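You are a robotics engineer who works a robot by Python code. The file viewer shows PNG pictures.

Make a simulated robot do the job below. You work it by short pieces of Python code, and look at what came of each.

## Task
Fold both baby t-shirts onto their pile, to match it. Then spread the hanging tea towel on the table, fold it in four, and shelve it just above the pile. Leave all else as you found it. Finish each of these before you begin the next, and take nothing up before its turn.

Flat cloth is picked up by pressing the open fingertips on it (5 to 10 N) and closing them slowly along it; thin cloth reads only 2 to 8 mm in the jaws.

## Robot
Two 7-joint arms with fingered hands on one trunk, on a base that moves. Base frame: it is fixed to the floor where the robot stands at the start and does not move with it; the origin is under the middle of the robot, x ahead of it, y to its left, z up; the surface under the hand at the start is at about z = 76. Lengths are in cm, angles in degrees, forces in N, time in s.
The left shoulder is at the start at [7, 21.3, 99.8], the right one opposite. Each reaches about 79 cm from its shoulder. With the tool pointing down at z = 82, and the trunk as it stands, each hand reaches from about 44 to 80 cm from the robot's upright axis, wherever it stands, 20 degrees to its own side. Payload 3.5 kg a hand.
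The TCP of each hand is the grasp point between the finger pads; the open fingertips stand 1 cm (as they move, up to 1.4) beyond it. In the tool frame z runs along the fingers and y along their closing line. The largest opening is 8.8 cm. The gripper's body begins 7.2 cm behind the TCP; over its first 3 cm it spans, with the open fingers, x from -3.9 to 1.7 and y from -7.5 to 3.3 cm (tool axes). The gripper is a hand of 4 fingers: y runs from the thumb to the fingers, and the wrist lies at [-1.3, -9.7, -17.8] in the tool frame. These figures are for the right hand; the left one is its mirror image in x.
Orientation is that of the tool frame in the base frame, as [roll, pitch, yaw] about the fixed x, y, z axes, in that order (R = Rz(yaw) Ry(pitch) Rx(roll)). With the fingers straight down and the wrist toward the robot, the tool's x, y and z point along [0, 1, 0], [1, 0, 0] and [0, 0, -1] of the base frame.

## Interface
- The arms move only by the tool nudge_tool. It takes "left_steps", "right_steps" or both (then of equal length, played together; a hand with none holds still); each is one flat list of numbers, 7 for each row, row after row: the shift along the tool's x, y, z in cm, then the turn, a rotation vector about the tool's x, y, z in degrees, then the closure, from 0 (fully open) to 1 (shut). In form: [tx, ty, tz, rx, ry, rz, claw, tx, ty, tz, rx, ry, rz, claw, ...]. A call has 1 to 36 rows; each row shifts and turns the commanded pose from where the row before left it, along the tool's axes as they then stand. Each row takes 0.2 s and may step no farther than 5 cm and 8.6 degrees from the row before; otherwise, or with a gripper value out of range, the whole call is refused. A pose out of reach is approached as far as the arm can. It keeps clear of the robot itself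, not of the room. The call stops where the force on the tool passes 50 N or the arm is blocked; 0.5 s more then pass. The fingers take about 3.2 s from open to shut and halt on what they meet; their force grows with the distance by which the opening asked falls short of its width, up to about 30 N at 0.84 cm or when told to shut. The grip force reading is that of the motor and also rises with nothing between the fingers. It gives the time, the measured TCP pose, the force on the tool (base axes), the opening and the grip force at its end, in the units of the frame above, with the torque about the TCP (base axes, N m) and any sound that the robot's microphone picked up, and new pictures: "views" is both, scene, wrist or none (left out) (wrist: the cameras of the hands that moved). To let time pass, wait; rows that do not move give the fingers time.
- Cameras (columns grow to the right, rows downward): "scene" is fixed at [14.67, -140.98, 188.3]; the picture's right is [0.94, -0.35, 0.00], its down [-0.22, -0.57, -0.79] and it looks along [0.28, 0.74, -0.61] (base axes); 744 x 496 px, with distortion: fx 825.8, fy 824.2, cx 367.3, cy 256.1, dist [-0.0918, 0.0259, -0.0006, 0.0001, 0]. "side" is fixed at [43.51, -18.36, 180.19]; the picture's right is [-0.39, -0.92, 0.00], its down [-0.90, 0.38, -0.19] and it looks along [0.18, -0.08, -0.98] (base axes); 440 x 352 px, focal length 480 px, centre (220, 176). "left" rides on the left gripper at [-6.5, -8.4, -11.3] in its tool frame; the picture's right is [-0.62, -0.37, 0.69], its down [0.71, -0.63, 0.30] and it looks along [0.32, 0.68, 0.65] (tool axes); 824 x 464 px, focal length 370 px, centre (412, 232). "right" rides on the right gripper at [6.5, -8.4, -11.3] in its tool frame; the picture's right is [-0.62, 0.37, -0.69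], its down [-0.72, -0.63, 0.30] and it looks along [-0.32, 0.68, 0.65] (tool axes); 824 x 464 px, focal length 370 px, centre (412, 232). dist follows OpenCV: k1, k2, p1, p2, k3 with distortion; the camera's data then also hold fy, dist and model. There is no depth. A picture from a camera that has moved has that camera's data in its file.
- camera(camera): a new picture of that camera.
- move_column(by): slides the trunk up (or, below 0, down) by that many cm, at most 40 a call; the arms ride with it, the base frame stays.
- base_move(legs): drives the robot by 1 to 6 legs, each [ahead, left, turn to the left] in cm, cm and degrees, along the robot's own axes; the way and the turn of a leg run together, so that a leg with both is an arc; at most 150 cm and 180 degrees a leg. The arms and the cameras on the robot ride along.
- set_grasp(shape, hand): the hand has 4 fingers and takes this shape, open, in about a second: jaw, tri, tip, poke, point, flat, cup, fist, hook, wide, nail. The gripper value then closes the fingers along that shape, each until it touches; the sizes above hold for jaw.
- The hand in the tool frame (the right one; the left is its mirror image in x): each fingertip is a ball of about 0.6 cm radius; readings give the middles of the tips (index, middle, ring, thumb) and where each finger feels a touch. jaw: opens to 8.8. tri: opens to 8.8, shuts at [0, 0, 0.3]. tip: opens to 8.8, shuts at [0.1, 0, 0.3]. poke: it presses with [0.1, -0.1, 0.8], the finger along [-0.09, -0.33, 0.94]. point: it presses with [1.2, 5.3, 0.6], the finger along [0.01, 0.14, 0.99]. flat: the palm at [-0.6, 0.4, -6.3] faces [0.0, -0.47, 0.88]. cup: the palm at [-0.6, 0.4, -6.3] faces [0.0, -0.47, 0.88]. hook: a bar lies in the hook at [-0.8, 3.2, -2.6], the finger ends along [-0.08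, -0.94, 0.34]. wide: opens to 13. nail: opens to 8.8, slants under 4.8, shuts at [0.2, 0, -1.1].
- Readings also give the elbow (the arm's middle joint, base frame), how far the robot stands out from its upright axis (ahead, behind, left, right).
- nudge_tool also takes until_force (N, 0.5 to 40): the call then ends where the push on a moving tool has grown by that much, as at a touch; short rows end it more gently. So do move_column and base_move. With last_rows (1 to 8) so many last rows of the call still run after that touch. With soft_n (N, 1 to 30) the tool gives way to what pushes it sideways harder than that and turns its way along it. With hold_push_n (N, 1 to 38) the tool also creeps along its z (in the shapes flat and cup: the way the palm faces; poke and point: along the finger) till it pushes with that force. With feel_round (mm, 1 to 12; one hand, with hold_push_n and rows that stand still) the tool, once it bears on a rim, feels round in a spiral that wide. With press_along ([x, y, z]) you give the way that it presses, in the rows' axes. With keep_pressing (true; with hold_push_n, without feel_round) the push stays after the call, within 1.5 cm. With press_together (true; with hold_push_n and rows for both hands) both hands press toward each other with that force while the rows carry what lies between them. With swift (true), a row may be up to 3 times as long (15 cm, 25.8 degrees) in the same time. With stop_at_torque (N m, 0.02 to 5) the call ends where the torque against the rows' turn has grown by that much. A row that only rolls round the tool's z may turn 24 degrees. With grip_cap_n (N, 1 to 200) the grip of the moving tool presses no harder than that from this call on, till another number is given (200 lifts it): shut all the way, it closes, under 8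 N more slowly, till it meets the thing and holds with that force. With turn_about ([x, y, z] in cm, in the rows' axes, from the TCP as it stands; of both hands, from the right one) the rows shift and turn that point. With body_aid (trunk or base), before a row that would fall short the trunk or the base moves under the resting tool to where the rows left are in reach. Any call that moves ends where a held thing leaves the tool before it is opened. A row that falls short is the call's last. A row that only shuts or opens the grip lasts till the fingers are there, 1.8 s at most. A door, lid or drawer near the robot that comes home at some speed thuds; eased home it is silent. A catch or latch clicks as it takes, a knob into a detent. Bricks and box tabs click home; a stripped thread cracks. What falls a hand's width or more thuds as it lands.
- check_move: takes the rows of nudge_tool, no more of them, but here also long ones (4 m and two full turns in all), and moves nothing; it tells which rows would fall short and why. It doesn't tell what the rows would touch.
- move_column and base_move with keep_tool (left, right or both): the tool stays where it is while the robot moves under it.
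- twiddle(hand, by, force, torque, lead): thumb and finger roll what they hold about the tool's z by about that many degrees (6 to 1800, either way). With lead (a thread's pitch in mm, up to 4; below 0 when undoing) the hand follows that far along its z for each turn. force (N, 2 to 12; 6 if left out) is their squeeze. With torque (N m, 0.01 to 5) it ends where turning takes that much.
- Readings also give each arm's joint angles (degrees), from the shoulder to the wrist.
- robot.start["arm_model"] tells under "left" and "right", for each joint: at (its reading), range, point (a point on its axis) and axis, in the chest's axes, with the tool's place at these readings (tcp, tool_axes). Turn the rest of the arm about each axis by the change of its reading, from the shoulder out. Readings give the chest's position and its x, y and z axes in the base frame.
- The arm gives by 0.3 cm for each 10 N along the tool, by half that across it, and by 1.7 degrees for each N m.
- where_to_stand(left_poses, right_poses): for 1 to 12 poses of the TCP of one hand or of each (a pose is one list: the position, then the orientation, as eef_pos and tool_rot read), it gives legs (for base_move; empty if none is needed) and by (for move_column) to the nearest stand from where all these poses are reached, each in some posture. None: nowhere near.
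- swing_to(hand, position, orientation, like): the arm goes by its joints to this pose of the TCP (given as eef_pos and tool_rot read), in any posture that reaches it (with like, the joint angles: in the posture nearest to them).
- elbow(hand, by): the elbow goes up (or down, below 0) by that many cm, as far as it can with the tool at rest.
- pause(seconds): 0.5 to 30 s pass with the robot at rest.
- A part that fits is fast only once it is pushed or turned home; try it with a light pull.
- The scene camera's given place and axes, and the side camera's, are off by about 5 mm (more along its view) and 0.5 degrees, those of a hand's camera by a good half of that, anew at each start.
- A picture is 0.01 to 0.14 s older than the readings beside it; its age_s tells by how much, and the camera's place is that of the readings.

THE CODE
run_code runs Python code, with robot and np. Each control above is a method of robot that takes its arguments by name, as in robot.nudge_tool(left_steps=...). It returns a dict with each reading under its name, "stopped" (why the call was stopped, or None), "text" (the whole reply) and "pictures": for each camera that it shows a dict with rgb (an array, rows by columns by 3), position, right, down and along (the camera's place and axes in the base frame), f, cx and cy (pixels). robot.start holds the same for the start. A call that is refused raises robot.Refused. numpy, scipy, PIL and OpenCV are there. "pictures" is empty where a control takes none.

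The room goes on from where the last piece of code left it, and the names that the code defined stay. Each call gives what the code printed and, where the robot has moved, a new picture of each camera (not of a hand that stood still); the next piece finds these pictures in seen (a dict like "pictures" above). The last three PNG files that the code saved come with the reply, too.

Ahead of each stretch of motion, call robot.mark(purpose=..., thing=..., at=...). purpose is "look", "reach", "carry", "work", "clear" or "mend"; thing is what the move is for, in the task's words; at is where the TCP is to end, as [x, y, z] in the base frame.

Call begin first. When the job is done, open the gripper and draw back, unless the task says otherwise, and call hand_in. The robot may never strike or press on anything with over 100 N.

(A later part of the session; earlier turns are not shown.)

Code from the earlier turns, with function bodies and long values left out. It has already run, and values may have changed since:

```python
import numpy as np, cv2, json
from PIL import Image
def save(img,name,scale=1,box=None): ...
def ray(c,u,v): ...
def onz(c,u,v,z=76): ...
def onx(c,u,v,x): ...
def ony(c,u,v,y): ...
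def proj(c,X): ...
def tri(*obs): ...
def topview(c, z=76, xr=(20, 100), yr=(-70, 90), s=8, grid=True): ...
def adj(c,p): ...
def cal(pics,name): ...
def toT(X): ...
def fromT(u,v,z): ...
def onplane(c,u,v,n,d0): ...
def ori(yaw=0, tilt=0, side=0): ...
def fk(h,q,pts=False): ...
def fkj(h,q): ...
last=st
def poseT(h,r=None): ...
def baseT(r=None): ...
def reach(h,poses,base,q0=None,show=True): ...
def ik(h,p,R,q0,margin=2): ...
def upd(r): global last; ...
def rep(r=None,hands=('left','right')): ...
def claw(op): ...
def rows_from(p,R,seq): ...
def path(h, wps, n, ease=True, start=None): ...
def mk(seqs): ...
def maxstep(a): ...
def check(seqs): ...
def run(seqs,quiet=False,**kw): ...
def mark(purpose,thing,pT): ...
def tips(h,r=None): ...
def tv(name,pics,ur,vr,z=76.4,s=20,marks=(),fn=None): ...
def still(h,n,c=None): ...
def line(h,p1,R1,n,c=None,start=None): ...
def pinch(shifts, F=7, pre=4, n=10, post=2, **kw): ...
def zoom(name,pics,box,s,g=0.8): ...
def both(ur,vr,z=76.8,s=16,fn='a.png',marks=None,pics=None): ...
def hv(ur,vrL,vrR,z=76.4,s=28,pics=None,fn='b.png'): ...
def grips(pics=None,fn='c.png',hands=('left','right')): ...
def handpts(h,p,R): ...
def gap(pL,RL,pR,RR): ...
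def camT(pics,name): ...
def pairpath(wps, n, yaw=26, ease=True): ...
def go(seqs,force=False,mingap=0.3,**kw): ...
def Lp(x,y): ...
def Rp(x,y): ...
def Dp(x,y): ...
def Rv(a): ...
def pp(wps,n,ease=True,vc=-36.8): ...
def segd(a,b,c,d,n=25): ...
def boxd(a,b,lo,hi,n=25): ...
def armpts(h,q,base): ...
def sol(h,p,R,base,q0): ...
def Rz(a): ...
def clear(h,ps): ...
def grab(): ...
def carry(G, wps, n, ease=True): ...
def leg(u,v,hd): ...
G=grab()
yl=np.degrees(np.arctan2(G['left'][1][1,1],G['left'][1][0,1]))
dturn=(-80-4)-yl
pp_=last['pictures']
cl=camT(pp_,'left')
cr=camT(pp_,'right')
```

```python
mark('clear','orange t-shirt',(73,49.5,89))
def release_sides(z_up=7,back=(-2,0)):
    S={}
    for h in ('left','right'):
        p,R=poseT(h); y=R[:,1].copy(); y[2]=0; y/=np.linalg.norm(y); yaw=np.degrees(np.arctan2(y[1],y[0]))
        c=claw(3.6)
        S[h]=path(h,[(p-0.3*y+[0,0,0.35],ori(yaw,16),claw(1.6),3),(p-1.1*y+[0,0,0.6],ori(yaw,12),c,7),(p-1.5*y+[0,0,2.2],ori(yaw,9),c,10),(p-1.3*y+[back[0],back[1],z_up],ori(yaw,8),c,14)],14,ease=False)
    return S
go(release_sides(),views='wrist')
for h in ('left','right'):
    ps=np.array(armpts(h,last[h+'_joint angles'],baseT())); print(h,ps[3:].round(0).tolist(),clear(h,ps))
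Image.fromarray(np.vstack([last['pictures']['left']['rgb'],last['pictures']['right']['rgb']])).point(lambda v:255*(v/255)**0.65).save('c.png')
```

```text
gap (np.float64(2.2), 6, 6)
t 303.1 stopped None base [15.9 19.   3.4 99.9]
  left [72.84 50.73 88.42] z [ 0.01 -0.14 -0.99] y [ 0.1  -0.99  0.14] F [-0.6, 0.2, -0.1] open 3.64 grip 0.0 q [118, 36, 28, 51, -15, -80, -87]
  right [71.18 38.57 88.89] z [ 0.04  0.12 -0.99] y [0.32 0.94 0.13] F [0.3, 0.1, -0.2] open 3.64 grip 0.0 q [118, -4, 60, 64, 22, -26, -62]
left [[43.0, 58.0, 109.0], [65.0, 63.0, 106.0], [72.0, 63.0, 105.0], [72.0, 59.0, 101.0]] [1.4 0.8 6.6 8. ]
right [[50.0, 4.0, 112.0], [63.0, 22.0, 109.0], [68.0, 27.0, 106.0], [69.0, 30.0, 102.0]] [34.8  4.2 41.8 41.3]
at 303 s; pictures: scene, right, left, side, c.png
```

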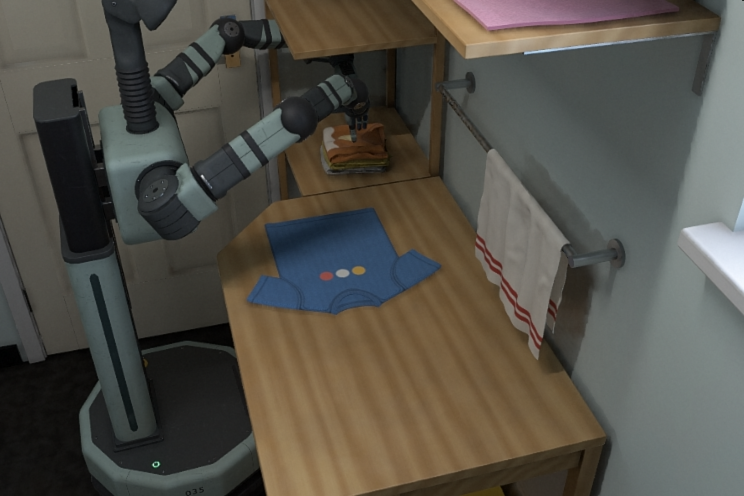

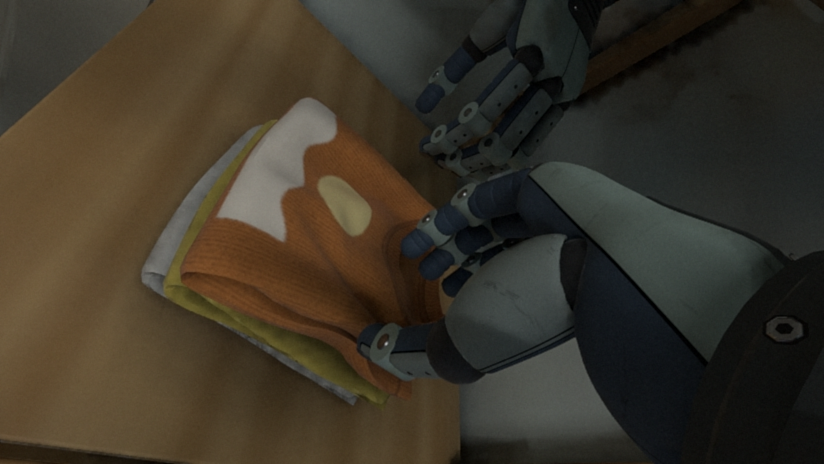

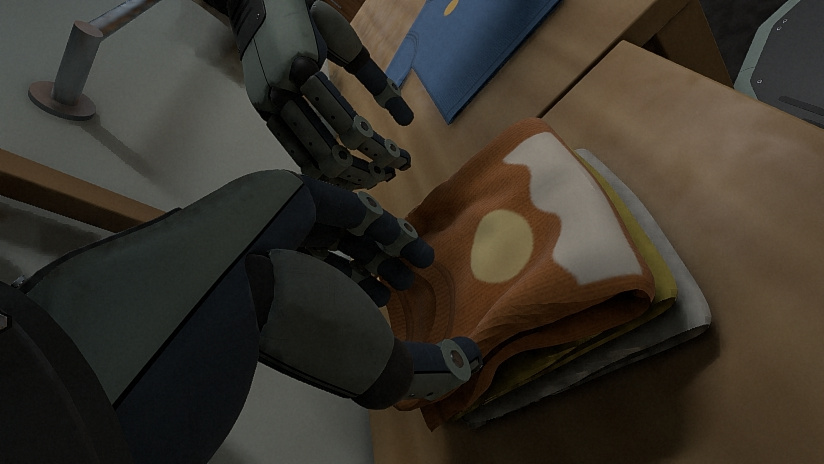

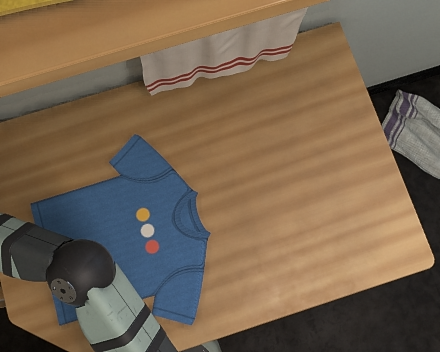

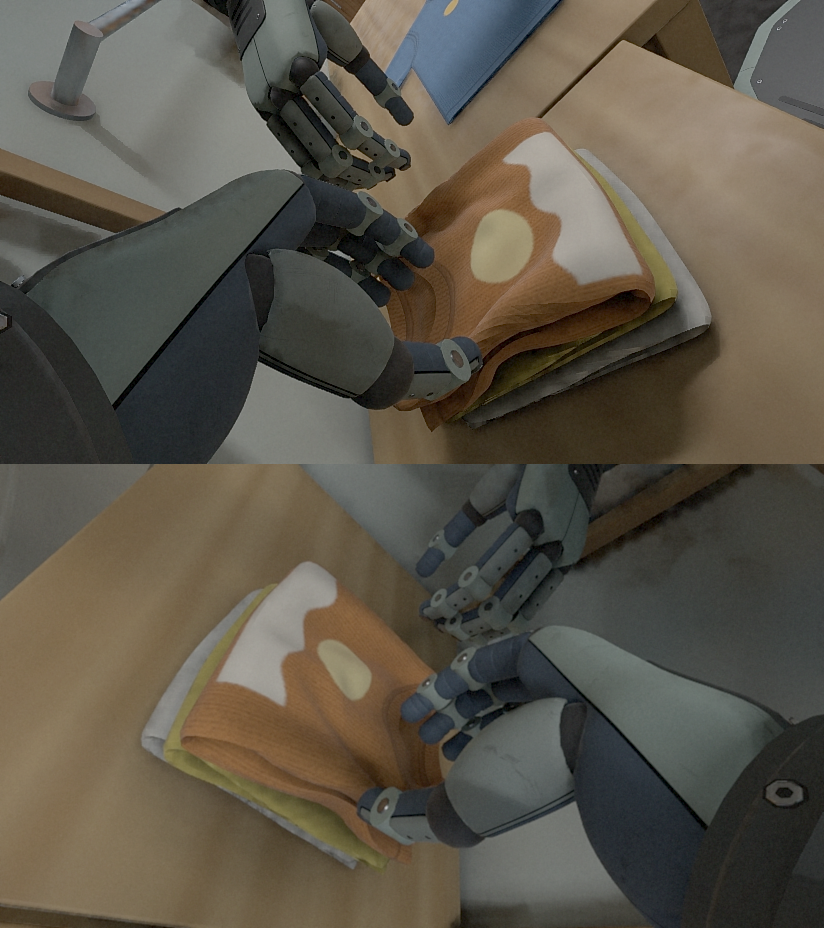

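```python
import linecache,re
keys=sorted([k for k in linecache.cache if re.fullmatch(r'code\d+',k)],key=lambda k:int(k[4:]))
print(keys)
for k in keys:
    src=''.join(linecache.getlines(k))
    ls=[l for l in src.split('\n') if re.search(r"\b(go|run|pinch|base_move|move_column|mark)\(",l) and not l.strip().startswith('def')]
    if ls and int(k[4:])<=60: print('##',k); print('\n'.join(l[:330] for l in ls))
```

```text
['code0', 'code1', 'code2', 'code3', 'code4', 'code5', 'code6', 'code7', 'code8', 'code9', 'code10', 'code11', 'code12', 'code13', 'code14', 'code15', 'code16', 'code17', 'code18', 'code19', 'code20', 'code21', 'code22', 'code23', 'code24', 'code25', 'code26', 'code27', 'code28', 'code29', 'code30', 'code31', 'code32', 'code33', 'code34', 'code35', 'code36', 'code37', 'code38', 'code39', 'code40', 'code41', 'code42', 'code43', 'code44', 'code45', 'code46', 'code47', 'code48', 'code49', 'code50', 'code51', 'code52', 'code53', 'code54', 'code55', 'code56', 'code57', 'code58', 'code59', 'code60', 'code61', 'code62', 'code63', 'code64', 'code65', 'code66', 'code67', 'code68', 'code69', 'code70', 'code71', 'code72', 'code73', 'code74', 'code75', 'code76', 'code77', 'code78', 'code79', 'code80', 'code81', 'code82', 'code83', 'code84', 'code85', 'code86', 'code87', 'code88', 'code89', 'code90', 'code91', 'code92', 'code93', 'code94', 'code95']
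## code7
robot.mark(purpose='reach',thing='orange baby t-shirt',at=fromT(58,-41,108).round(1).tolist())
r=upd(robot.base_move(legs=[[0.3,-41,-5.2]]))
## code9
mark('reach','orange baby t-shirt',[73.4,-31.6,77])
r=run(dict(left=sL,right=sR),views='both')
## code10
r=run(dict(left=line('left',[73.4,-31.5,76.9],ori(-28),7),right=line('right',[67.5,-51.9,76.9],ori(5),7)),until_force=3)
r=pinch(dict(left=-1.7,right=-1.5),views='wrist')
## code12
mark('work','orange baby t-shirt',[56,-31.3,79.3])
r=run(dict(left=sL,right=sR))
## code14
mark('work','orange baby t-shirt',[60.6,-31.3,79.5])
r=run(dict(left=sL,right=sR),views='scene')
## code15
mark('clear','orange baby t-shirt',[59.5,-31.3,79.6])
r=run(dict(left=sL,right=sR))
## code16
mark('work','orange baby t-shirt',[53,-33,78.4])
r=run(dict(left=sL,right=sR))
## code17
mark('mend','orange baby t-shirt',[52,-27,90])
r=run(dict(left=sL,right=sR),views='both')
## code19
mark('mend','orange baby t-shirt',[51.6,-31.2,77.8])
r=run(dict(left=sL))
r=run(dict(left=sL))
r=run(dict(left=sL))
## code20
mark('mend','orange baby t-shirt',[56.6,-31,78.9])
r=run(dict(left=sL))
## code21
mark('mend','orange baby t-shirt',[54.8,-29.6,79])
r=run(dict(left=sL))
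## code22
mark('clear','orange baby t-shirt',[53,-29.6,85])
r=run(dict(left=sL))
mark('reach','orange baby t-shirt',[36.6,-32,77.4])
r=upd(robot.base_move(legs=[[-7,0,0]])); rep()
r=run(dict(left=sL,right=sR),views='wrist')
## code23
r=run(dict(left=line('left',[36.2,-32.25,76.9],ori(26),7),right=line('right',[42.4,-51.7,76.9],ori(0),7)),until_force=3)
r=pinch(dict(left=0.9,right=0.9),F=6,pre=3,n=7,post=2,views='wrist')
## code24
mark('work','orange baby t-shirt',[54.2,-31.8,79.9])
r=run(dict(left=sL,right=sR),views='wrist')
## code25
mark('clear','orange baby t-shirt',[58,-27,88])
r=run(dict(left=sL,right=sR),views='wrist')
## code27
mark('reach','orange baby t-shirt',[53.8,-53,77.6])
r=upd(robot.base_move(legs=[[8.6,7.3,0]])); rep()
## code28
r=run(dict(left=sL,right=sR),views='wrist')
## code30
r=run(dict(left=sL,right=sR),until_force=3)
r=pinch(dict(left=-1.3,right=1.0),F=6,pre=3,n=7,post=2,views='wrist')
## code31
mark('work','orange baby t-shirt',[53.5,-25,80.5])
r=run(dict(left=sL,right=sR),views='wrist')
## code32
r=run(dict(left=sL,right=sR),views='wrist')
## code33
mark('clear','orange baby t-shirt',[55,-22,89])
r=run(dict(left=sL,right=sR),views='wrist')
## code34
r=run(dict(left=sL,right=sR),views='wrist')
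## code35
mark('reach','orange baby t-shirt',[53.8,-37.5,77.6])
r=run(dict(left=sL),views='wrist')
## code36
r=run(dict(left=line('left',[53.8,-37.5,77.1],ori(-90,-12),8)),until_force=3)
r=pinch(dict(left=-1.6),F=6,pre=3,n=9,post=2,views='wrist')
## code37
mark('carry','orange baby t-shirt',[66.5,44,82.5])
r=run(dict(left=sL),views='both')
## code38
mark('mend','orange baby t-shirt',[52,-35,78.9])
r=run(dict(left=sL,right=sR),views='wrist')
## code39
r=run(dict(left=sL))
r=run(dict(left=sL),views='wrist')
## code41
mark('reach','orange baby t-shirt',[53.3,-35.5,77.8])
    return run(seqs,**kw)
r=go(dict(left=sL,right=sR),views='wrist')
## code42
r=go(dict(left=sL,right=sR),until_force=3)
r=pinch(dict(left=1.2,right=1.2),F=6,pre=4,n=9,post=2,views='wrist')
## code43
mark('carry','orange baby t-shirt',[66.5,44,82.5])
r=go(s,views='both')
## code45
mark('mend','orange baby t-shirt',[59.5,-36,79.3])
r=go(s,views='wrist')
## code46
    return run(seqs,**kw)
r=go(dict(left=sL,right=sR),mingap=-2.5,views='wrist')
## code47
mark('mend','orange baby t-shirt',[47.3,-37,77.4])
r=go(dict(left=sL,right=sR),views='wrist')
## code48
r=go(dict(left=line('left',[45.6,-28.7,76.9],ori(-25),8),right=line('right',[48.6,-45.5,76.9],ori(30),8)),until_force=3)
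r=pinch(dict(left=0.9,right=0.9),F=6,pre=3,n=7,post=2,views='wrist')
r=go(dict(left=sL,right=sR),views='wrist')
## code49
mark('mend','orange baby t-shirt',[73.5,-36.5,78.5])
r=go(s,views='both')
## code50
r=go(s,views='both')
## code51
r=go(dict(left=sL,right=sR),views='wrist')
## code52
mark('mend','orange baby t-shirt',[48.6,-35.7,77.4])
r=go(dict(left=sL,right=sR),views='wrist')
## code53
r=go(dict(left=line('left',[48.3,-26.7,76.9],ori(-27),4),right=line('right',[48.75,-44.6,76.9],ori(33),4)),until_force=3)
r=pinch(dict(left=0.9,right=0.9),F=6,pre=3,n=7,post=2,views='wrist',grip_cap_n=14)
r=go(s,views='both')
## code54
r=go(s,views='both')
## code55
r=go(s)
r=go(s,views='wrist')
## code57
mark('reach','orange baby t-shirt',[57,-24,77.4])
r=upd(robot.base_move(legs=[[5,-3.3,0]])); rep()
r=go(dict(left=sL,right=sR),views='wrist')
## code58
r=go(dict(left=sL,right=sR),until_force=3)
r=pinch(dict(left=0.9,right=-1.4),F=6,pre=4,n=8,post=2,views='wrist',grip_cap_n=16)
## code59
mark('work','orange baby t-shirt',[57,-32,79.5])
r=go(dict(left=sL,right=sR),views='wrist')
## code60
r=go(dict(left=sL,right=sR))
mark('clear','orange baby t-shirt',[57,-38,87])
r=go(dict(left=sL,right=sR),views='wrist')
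at 303 s; pictures: none, as the robot has not moved
```

```python
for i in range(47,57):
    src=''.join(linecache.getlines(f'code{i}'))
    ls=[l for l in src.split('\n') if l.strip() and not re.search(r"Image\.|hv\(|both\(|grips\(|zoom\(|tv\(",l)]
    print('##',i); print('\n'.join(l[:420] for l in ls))
P=both((30,88),(-22,28),z=76.4,s=13,marks=[])
zoom('scene',P,(300,100,420,200),9,0.7).save('b.png')
```

```text
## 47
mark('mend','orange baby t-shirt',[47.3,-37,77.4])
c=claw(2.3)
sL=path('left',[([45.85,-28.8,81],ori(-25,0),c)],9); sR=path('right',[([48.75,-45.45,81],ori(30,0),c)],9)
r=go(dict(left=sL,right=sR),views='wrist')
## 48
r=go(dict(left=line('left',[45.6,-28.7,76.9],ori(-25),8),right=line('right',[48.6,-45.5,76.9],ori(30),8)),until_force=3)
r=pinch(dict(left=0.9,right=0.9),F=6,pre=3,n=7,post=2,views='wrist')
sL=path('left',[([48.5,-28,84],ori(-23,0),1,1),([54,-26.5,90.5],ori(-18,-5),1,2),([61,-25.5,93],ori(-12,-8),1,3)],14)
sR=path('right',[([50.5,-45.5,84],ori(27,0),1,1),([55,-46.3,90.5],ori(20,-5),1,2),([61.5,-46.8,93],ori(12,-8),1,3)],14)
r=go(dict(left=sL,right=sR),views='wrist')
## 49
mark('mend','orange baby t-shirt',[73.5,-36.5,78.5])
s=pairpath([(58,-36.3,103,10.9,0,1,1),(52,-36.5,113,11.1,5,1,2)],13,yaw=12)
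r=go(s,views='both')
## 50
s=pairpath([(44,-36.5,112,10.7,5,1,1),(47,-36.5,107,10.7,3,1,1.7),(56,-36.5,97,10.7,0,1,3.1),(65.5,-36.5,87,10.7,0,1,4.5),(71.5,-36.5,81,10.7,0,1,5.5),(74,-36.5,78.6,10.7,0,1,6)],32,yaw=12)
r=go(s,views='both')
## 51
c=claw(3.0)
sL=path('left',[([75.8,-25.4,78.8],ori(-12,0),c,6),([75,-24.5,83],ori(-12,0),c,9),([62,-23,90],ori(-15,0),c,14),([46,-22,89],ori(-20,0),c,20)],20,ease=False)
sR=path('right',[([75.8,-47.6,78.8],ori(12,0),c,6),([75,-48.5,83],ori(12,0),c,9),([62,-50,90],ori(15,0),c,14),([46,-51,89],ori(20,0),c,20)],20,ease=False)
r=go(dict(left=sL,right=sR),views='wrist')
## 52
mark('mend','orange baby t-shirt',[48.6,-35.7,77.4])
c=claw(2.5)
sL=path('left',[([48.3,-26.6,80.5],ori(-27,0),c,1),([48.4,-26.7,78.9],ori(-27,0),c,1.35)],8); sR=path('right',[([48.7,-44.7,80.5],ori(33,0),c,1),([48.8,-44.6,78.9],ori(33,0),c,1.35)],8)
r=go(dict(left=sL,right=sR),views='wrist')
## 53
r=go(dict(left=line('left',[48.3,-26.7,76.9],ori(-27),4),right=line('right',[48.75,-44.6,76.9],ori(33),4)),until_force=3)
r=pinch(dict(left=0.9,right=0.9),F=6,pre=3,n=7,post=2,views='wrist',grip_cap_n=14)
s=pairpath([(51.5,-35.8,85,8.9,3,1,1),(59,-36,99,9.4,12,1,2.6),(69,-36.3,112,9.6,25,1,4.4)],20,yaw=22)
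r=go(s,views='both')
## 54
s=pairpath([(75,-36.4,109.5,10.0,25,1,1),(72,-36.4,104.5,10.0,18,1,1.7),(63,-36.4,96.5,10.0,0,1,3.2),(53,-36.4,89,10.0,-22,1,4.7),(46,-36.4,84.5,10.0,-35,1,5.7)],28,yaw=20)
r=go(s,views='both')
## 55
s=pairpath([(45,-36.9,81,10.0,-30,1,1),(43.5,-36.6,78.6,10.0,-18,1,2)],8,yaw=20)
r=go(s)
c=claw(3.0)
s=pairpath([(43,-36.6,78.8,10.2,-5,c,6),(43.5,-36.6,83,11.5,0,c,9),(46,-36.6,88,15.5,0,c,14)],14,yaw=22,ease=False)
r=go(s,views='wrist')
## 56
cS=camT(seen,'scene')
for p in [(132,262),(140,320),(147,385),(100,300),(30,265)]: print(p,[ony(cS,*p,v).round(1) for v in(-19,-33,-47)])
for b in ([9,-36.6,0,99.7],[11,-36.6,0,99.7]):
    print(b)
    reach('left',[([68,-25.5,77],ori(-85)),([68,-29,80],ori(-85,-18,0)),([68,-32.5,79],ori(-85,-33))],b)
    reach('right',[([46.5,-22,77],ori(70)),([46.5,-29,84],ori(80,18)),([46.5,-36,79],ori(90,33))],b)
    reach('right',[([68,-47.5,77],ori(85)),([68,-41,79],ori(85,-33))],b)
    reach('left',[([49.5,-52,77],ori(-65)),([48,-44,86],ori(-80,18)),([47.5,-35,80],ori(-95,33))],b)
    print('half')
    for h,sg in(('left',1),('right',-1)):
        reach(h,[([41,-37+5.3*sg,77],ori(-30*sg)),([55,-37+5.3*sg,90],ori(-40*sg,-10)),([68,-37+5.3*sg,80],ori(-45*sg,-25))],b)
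at 303 s; pictures: a.png, b.png
```

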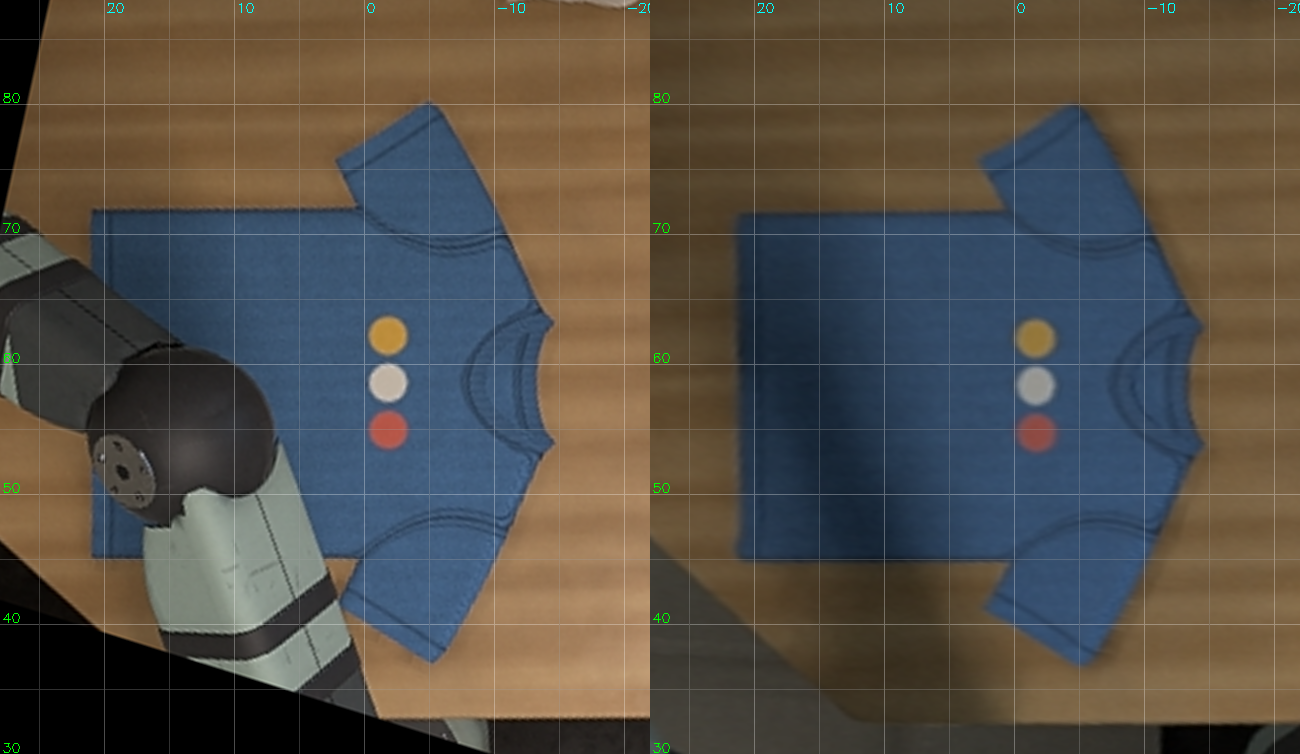

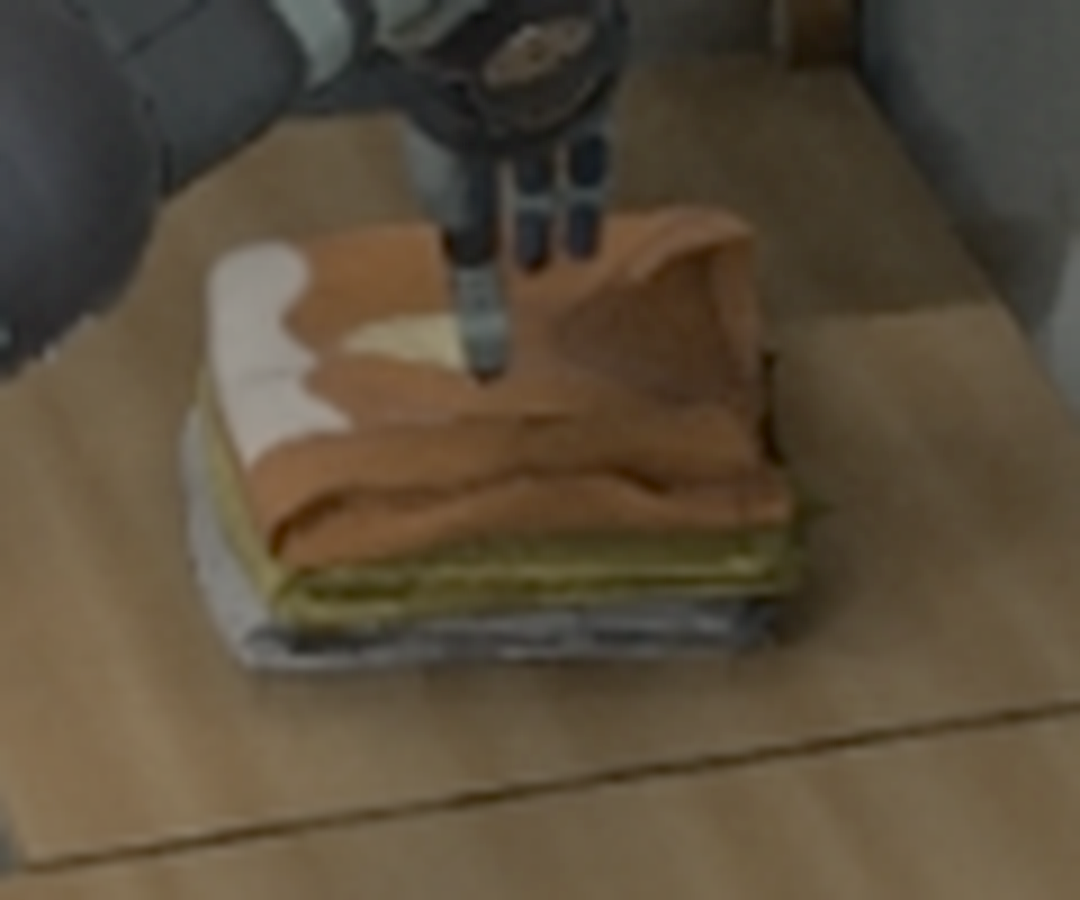

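```python
qL0=[120,25,45,100,20,-10,-40]; qR0=[115,25,55,100,40,-10,-20]
res=[]
for hd in (-25,-35,-45):
  for bu in (6,10,14):
    for bv in (0,8,16,24):
        base=(bu,bv,hd,99.8)
        d=np.array([np.cos(np.radians(hd)),np.sin(np.radians(hd))]); n=np.array([-d[1],d[0]])
        pts=[np.array([bu,bv])+13.5*d+s*n for s in np.linspace(-16,16,9)]
        cl=min(max(32.5-p[0],((p[1]-12.9)-(p[0]-32.8)*1.05)/1.45) for p in pts)
        if cl<2.5: continue
        a=sol('left',(71.5,-9.2,77.3),ori(-72),base,qL0); b=sol('right',(45.6,-9.2,77.3),ori(-82),base,qR0)
        if max(a[1],b[1])<0.1: print(base,'cl %.1f'%cl,a[0].round(0).astype(int).tolist(),b[0].round(0).astype(int).tolist(),a[2][3].round(0),b[2][3].round(0))
print(gap(np.array([71.5,-9.2,77.3]),ori(-72),np.array([45.6,-9.2,77.3]),ori(-82)))
```

```text
(6, 16, -25, 99.8) cl 11.3 [98, -2, 32, 29, 6, -43, -53] [126, -15, 47, 98, 72, -17, 65] [ 47.  18. 102.] [ 29.  -7. 115.]
(10, 8, -25, 99.8) cl 5.2 [114, 18, 37, 72, 12, -22, -62] [125, -21, 61, 101, 82, -20, 76] [ 53.  20. 109.] [ 33. -12. 114.]
(10, 16, -25, 99.8) cl 8.4 [107, 4, 38, 53, 13, -29, -57] [130, -13, 49, 110, 71, -16, 73] [ 52.  21. 106.] [ 32.  -8. 117.]
(14, 16, -25, 99.8) cl 4.6 [111, 7, 42, 68, 16, -20, -56] [133, -11, 51, 121, 69, -15, 82] [ 56.  22. 109.] [ 35.  -8. 118.]
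(14, 24, -25, 99.8) cl 8.0 [102, -10, 38, 39, 15, -32, -50] [133, 0, 41, 123, 66, -6, 71] [ 52.  22. 104.] [ 33.  -6. 118.]
(10, 16, -35, 99.8) cl 6.9 [114, 21, 36, 70, 15, -20, -58] [127, -21, 54, 98, 74, -15, 64] [ 55.  22. 109.] [ 29.  -8. 115.]
(10, 24, -35, 99.8) cl 11.4 [105, 5, 36, 46, 14, -30, -52] [126, -11, 47, 100, 70, -9, 56] [ 52.  22. 105.] [ 28.  -5. 115.]
(14, 16, -35, 99.8) cl 3.6 [117, 22, 38, 82, 17, -12, -56] [130, -18, 56, 111, 72, -14, 73] [ 59.  23. 111.] [ 32.  -8. 116.]
(14, 24, -35, 99.8) cl 7.9 [110, 8, 40, 61, 18, -20, -51] [130, -8, 47, 112, 68, -7, 63] [ 57.  23. 108.] [ 30.  -6. 117.]
(10, 24, -45, 99.8) cl 10.3 [112, 23, 34, 65, 16, -20, -54] [122, -20, 53, 87, 73, -9, 46] [ 56.  23. 108.] [ 25.  -4. 113.]
(14, 24, -45, 99.8) cl 7.4 [116, 24, 36, 77, 19, -12, -52] [126, -16, 53, 101, 71, -7, 54] [ 60.  24. 110.] [ 28.  -5. 115.]
(np.float64(7.9), 0, 0)
at 303 s; pictures: none, as the robot has not moved
```

```python
def clear(h,ps):
    segs=[(ps[1],ps[3],5.0),(ps[3],ps[4],4.3),(ps[4],ps[5],3.6),(ps[5],ps[6],3.8)]
    post=min(min(boxd(a,b,(56.3,70,0),(59,73,200)),boxd(a,b,(89,30,0),(92,33,200)))-r for a,b,r in segs)
    board=min(boxd(a,b,(56.3,31.2,112.3),(92,71,114))-r for a,b,r in segs)
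    hand=min(boxd(a,b,(33,68.5,100),(44,76,104))-r for a,b,r in segs)
    rail=min(boxd(a,b,(85,-48,107),(93,19.5,109.5))-r for a,b,r in segs)
    return np.round([post,board,hand,rail],1)
def simdrive(qs,b0,b1,n=6):
    for k in np.linspace(0,1,n):
        b=np.array(b0)*(1-k)+np.array(b1)*k
        print(b.round(0),[ (clear(h,np.array(armpts(h,qs[h],b))).tolist()) for h in qs])
b0=baseT()
for cz in (99.9,94,91):
    b=b0.copy(); b[3]=cz
    qs={h:sol(h,*poseT(h),b,last[h+'_joint angles'])[0] for h in ('left','right')}
    print(cz,{h:q.round(0).tolist() for h,q in qs.items()}); simdrive(qs,b,(10,17,-27,cz),5)
for cz in (99.8,94):
  for yr in (-82,-72):
    base=(10,17,-27,cz)
    a=sol('left',(71.5,-9.2,77.3),ori(-72),base,qL0); b=sol('right',(45.6,-9.2,77.3),ori(yr),base,qR0)
    print(base,yr,a[1].round(1),b[1].round(1),a[0].round(0).astype(int).tolist(),b[0].round(0).astype(int).tolist())
```

```text
99.9 {'left': [115.0, 35.0, 30.0, 46.0, -15.0, -82.0, -87.0], 'right': [115.0, -5.0, 62.0, 61.0, 24.0, -27.0, -64.0]}
[ 16.  19.   3. 100.] [[4.0, 1.5, 6.6, 37.9], [15.5, 4.5, 42.1, 14.4]]
[ 14.  18.  -4. 100.] [[11.1, 1.0, 11.3, 29.0], [17.2, 9.8, 48.4, 13.2]]
[ 13.  18. -12. 100.] [[9.5, 0.5, 16.9, 20.0], [22.1, 15.7, 54.8, 14.2]]
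[ 11.  17. -19. 100.] [[4.7, 0.2, 22.7, 11.2], [28.8, 22.5, 61.1, 16.5]]
[ 10.  17. -27. 100.] [[4.8, -0.4, 28.3, 3.9], [36.6, 29.5, 67.3, 19.6]]
94 {'left': [119.0, 33.0, 33.0, 41.0, -11.0, -89.0, -85.0], 'right': [121.0, -6.0, 62.0, 56.0, 26.0, -35.0, -62.0]}
[16. 19.  3. 94.] [[4.5, 3.6, 6.6, 37.9], [15.5, 4.5, 42.1, 14.4]]
[14. 18. -4. 94.] [[11.7, 3.6, 11.5, 29.0], [17.2, 9.8, 48.4, 13.2]]
[ 13.  18. -12.  94.] [[9.5, 3.6, 17.1, 20.0], [22.1, 15.7, 54.8, 14.2]]
[ 11.  17. -19.  94.] [[4.7, 3.6, 23.0, 11.2], [28.8, 22.5, 61.1, 16.5]]
[ 10.  17. -27.  94.] [[4.8, 3.6, 28.7, 3.9], [36.6, 29.5, 67.3, 19.6]]
91 {'left': [119.0, 31.0, 35.0, 37.0, -8.0, -94.0, -85.0], 'right': [124.0, -8.0, 62.0, 53.0, 26.0, -40.0, -61.0]}
[16. 19.  3. 91.] [[5.0, 3.8, 7.4, 37.9], [15.5, 4.5, 42.1, 14.4]]
[14. 18. -4. 91.] [[12.3, 3.8, 12.3, 29.0], [17.2, 9.8, 48.4, 13.2]]
[ 13.  18. -12.  91.] [[9.6, 3.8, 17.9, 20.0], [22.1, 15.7, 54.8, 14.2]]
[ 11.  17. -19.  91.] [[4.7, 3.8, 23.8, 11.2], [28.8, 22.5, 61.1, 16.5]]
[ 10.  17. -27.  91.] [[4.8, 4.3, 29.3, 3.9], [36.6, 29.5, 67.3, 19.6]]
(10, 17, -27, 99.8) -82 0.0 0.0 [107, 6, 38, 54, 13, -28, -56] [129, -13, 49, 108, 71, -15, 71]
(10, 17, -27, 99.8) -72 0.0 0.0 [107, 6, 38, 54, 13, -28, -56] [130, -10, 50, 113, 69, -8, 65]
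(10, 17, -27, 94) -82 0.0 0.0 [114, 6, 38, 55, 16, -33, -55] [139, -11, 51, 109, 70, -23, 66]
(10, 17, -27, 94) -72 0.0 0.0 [114, 6, 38, 55, 16, -33, -55] [140, -8, 53, 114, 69, -16, 61]
at 303 s; pictures: none, as the robot has not moved
```

```python
def simpath(S,base=None,every=3):
    base=baseT() if base is None else base; out={}
    for h,s in S.items():
        q=last[h+'_joint angles']; cl=[]; er=0
        for p,R,c in s[every-1::every]+[s[-1]]:
            q,e,ps=sol(h,p,R,base,q); cl.append(clear(h,ps)); er=max(er,e)
        print(h,'min clear',np.min(cl,0),'err %.1f'%er,q.round(0).astype(int).tolist()); out[h]=q
    return out
c=claw(2.4)
S=dict(left=path('left',[((73,40,87.8),ori(-72,15),c,1),((75,30,86),ori(-58,17),c,2),((77,23,83.5),ori(-48,17),c,3)],20),
       right=path('right',[((67,27,88),ori(40,10),c,1),((62,17,87),ori(0,5),c,2),((59,10,85),ori(-40,0),c,3)],20))
qs=simpath(S); simdrive(qs,baseT(),(10,17,-27,99.8),5); check(S)
print(min(gap(p[0],p[1],q[0],q[1]) for p,q in zip(S['left'],S['right'])))
```

```text
left min clear [ 5.4  0.8  7.  18.3] err 0.0 [117, 19, 43, 85, 2, -7, -60]
right min clear [18.4  6.9 43.7 16.4] err 0.0 [146, -1, 50, 123, 65, -14, 59]
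[ 16.  19.   3. 100.] [[14.0, 1.4, 14.8, 18.3], [35.7, 13.5, 47.1, 29.0]]
[ 14.  18.  -4. 100.] [[15.5, 0.4, 19.6, 15.5], [40.5, 18.2, 51.5, 31.5]]
[ 13.  18. -12. 100.] [[20.1, -0.3, 24.4, 16.0], [45.9, 23.1, 55.8, 34.7]]
[ 11.  17. -19. 100.] [[24.7, -0.9, 28.4, 17.6], [51.5, 28.2, 60.0, 38.4]]
[ 10.  17. -27. 100.] [[29.5, -0.2, 31.2, 20.1], [57.2, 33.4, 64.0, 42.7]]
{'left_steps': (np.float64(2.04), np.float64(2.65)), 'right_steps': (np.float64(2.21), np.float64(7.54))}
every row is in reach
left fingertips at the last pose, as now bent (base frame): [[79.7, 13.6, 83.9], [81.0, 14.5, 83.9], [81.9, 15.4, 84.2], [77.3, 17.7, 82.5]]
right fingertips at the last pose, as now bent (base frame): [[61.6, 3.2, 84.6], [60.6, 2.3, 84.6], [59.7, 1.2, 84.9], [57.8, 6.2, 84.7]]
(np.float64(3.3), 6, 6)
at 303 s; pictures: scene, side
```

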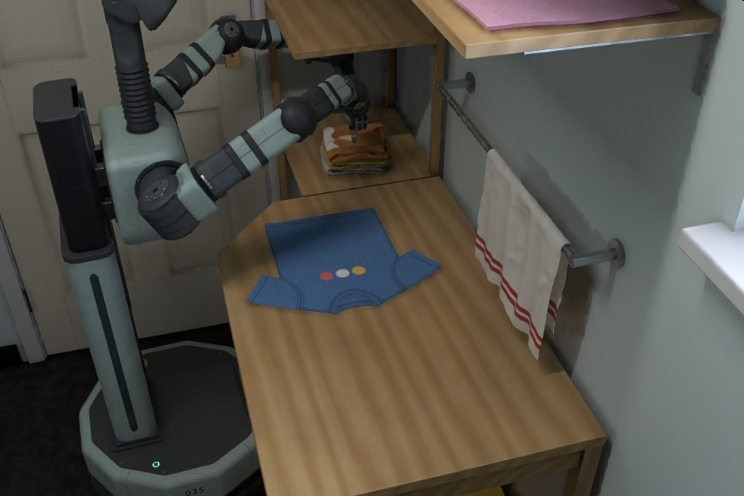

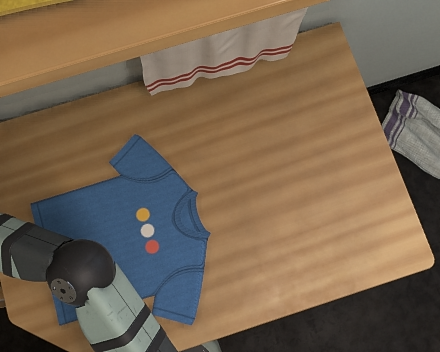

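```python
mark('reach','blue t-shirt',(71.5,-9.2,77.4))
upd(robot.move_column(by=-7,keep_tool='both')); rep()
qs={h:last[h+'_joint angles'] for h in ('left','right')}; b=baseT()
simdrive(qs,b,(9.3,16.5,-27,b[3]),5)
```

```text
t 304.7 stopped None base [15.9 19.   3.4 94. ]
  left [72.84 50.72 88.5 ] z [ 0.01 -0.14 -0.99] y [ 0.1  -0.98  0.14] F [0.0, 0.0, 0.3] open 3.64 grip 0.1 q [122, 34, 31, 46, -10, -87, -86]
  right [71.19 38.55 89.01] z [ 0.04  0.12 -0.99] y [0.32 0.94 0.13] F [-0.2, -0.2, -0.3] open 3.64 grip 0.1 q [122, -5, 64, 59, 27, -34, -62]
[16. 19.  3. 94.] [[4.2, 2.9, 6.1, 37.9], [16.2, 4.1, 41.8, 15.0]]
[14. 18. -4. 94.] [[11.4, 2.8, 10.8, 29.0], [18.1, 9.5, 48.1, 13.9]]
[ 13.  18. -12.  94.] [[10.3, 2.8, 16.4, 20.0], [23.1, 15.6, 54.5, 15.1]]
[ 11.  17. -19.  94.] [[5.9, 2.8, 22.4, 11.4], [29.9, 22.5, 60.9, 17.5]]
[  9.  16. -27.  94.] [[6.2, 2.8, 28.3, 4.4], [37.7, 29.6, 67.3, 20.9]]
at 305 s; pictures: scene, side
```

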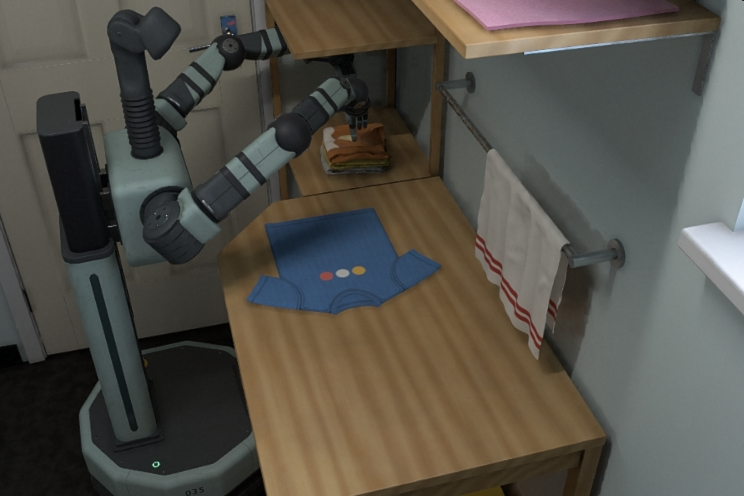

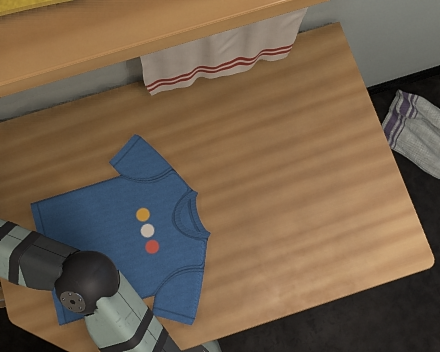

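```python
upd(robot.base_move(legs=[leg(9.3,15.8,-26.5)])); rep()
c=claw(2.4)
S=dict(left=path('left',[((74,3,85.5),ori(-88,5),c,1),((71.7,-8.7,80.6),ori(-72,0),c,2.2)],22),
       right=path('right',[((57,-3,86),ori(-22,0),c,1),((45.5,-8.7,80.8),ori(-84,0),c,2.2)],22))
qs=simpath(S); check(S)
print(min(gap(p[0],p[1],q[0],q[1]) for p,q in zip(S['left'],S['right'])))
zoom('scene',last['pictures'],(300,100,420,200),9,0.7).save('b.png')
```

```text
t 306.4 stopped None base [  9.2  16.1 -27.2  94. ]
  left [74.32 14.32 88.48] z [-0.06 -0.12 -0.99] y [-0.41 -0.9   0.14] F [-0.5, 0.2, 0.1] open 3.64 grip 0.0 q [122, 34, 31, 46, -10, -87, -86]
  right [66.79  4.65 88.91] z [ 0.1   0.08 -0.99] y [0.76 0.64 0.13] F [-0.2, -0.3, -0.5] open 3.64 grip 0.1 q [122, -5, 64, 59, 27, -34, -62]
left min clear [ 8.3  1.4 29.9  3.1] err 0.0 [117, 8, 38, 54, 17, -37, -56]
right min clear [40.4 27.6 58.7 23.3] err 0.0 [145, -14, 51, 105, 69, -31, 64]
{'left_steps': (np.float64(1.38), np.float64(3.32)), 'right_steps': (np.float64(1.49), np.float64(7.76))}
every row is in reach
left fingertips at the last pose, as now bent (base frame): [[70.7, -17.6, 80.2], [72.1, -17.3, 80.2], [73.4, -17.0, 80.5], [70.1, -12.7, 80.3]]
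right fingertips at the last pose, as now bent (base frame): [[45.1, -15.1, 80.5], [43.7, -15.1, 80.5], [42.3, -15.2, 80.8], [44.4, -10.3, 80.6]]
(np.float64(3.3), 6, 6)
at 306 s; pictures: scene, right, left, side, b.png
```

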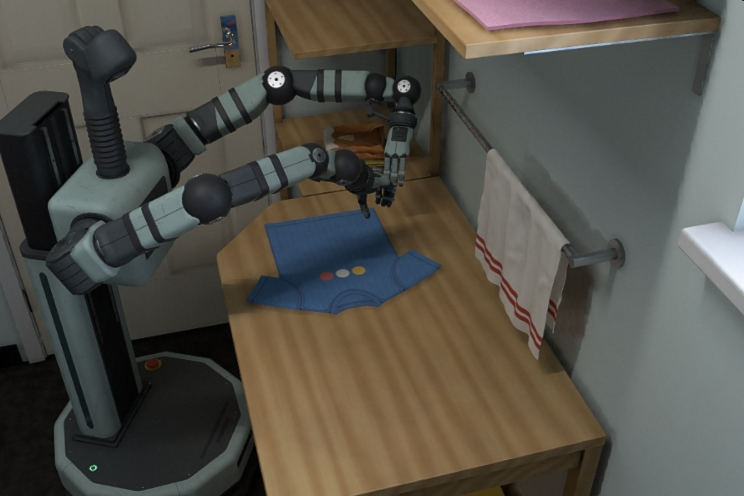

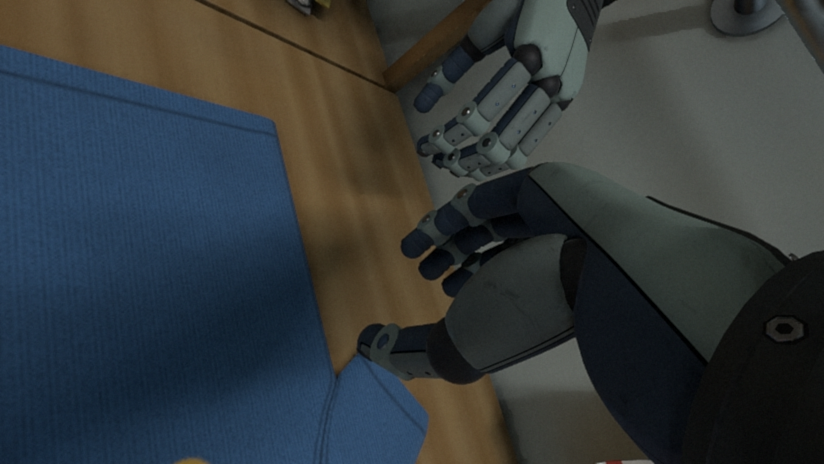

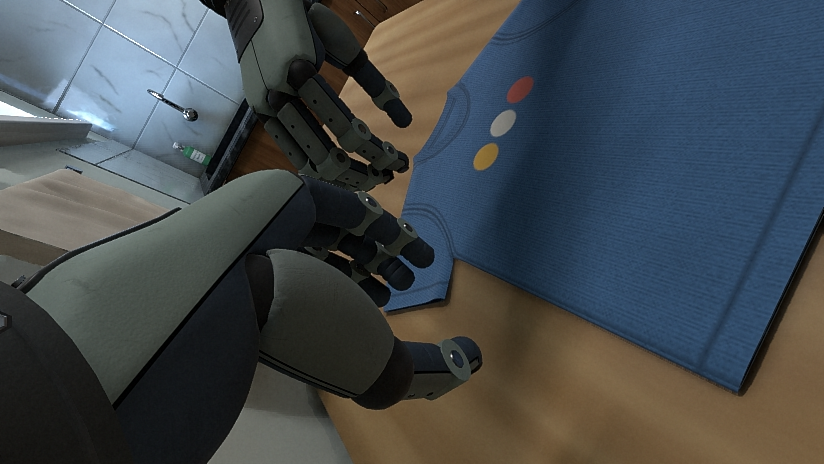

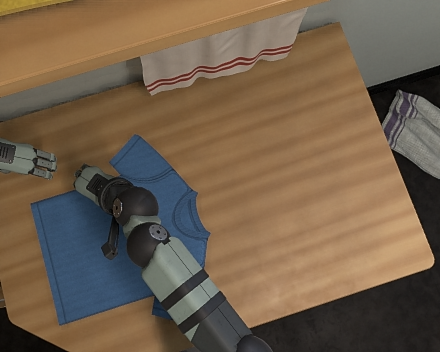

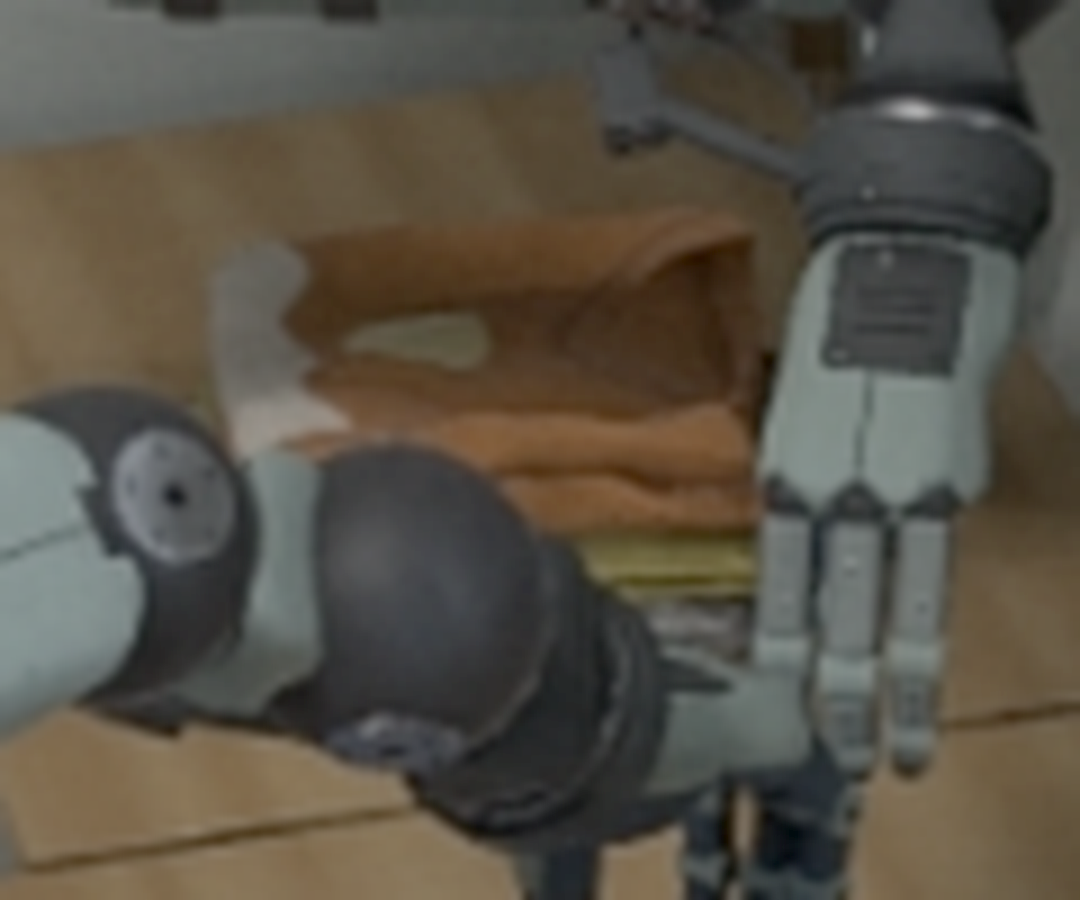

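```python
S=dict(left=path('left',[((73.3,5,83.5),ori(-92,7),claw(2.5),1),((71.7,-8.5,80.3),ori(-72,0),claw(2.5),2.2)],22),
       right=path('right',[((57,-3,86),ori(-15,0),claw(2.7),1),((45.3,-8.95,80.5),ori(-84,0),claw(2.7),2.2)],22))
qs=simpath(S); go(S,views='wrist')
pp_=last['pictures']
Image.fromarray(np.hstack([tv('left',pp_,(62,82),(-16,0),76.4,32,list(tips('left'))),tv('right',pp_,(36,56),(-16,0),76.4,32,list(tips('right')))])).save('b.png')
print(tips('left').round(1),tips('right').round(1))
```

```text
left min clear [ 7.8  2.  29.4  3.8] err 0.0 [117, 8, 38, 55, 16, -36, -55]
right min clear [40.4 28.1 59.  23.2] err 0.0 [145, -14, 51, 106, 69, -31, 64]
gap (np.float64(3.4), 6, 6)
t 312.0 stopped None base [  9.3  16.1 -27.2  93.9]
  left [71.78 -8.34 80.21] z [-0.  0. -1.] y [ 0.31 -0.95 -0.  ] F [-0.1, 0.3, 0.3] open 2.47 grip 0.0 q [120, 8, 34, 59, 12, -36, -52]
  right [45.41 -8.8  80.43] z [-0. -0. -1.] y [ 0.11 -0.99  0.  ] F [0.0, -0.1, -0.4] open 2.94 grip 0.2 q [145, -13, 53, 106, 71, -30, 65]
[[ 71.9 -10.3  79.9]
 [ 73.1  -9.7  80. ]
 [ 74.5  -9.5  80.2]
 [ 71.2  -6.6  79.9]] [[ 46.1 -10.6  80.1]
 [ 44.8 -10.8  80.1]
 [ 43.3 -11.1  80.4]
 [ 45.2  -6.6  80.2]]
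at 312 s; pictures: scene, right, left, side, b.png
```

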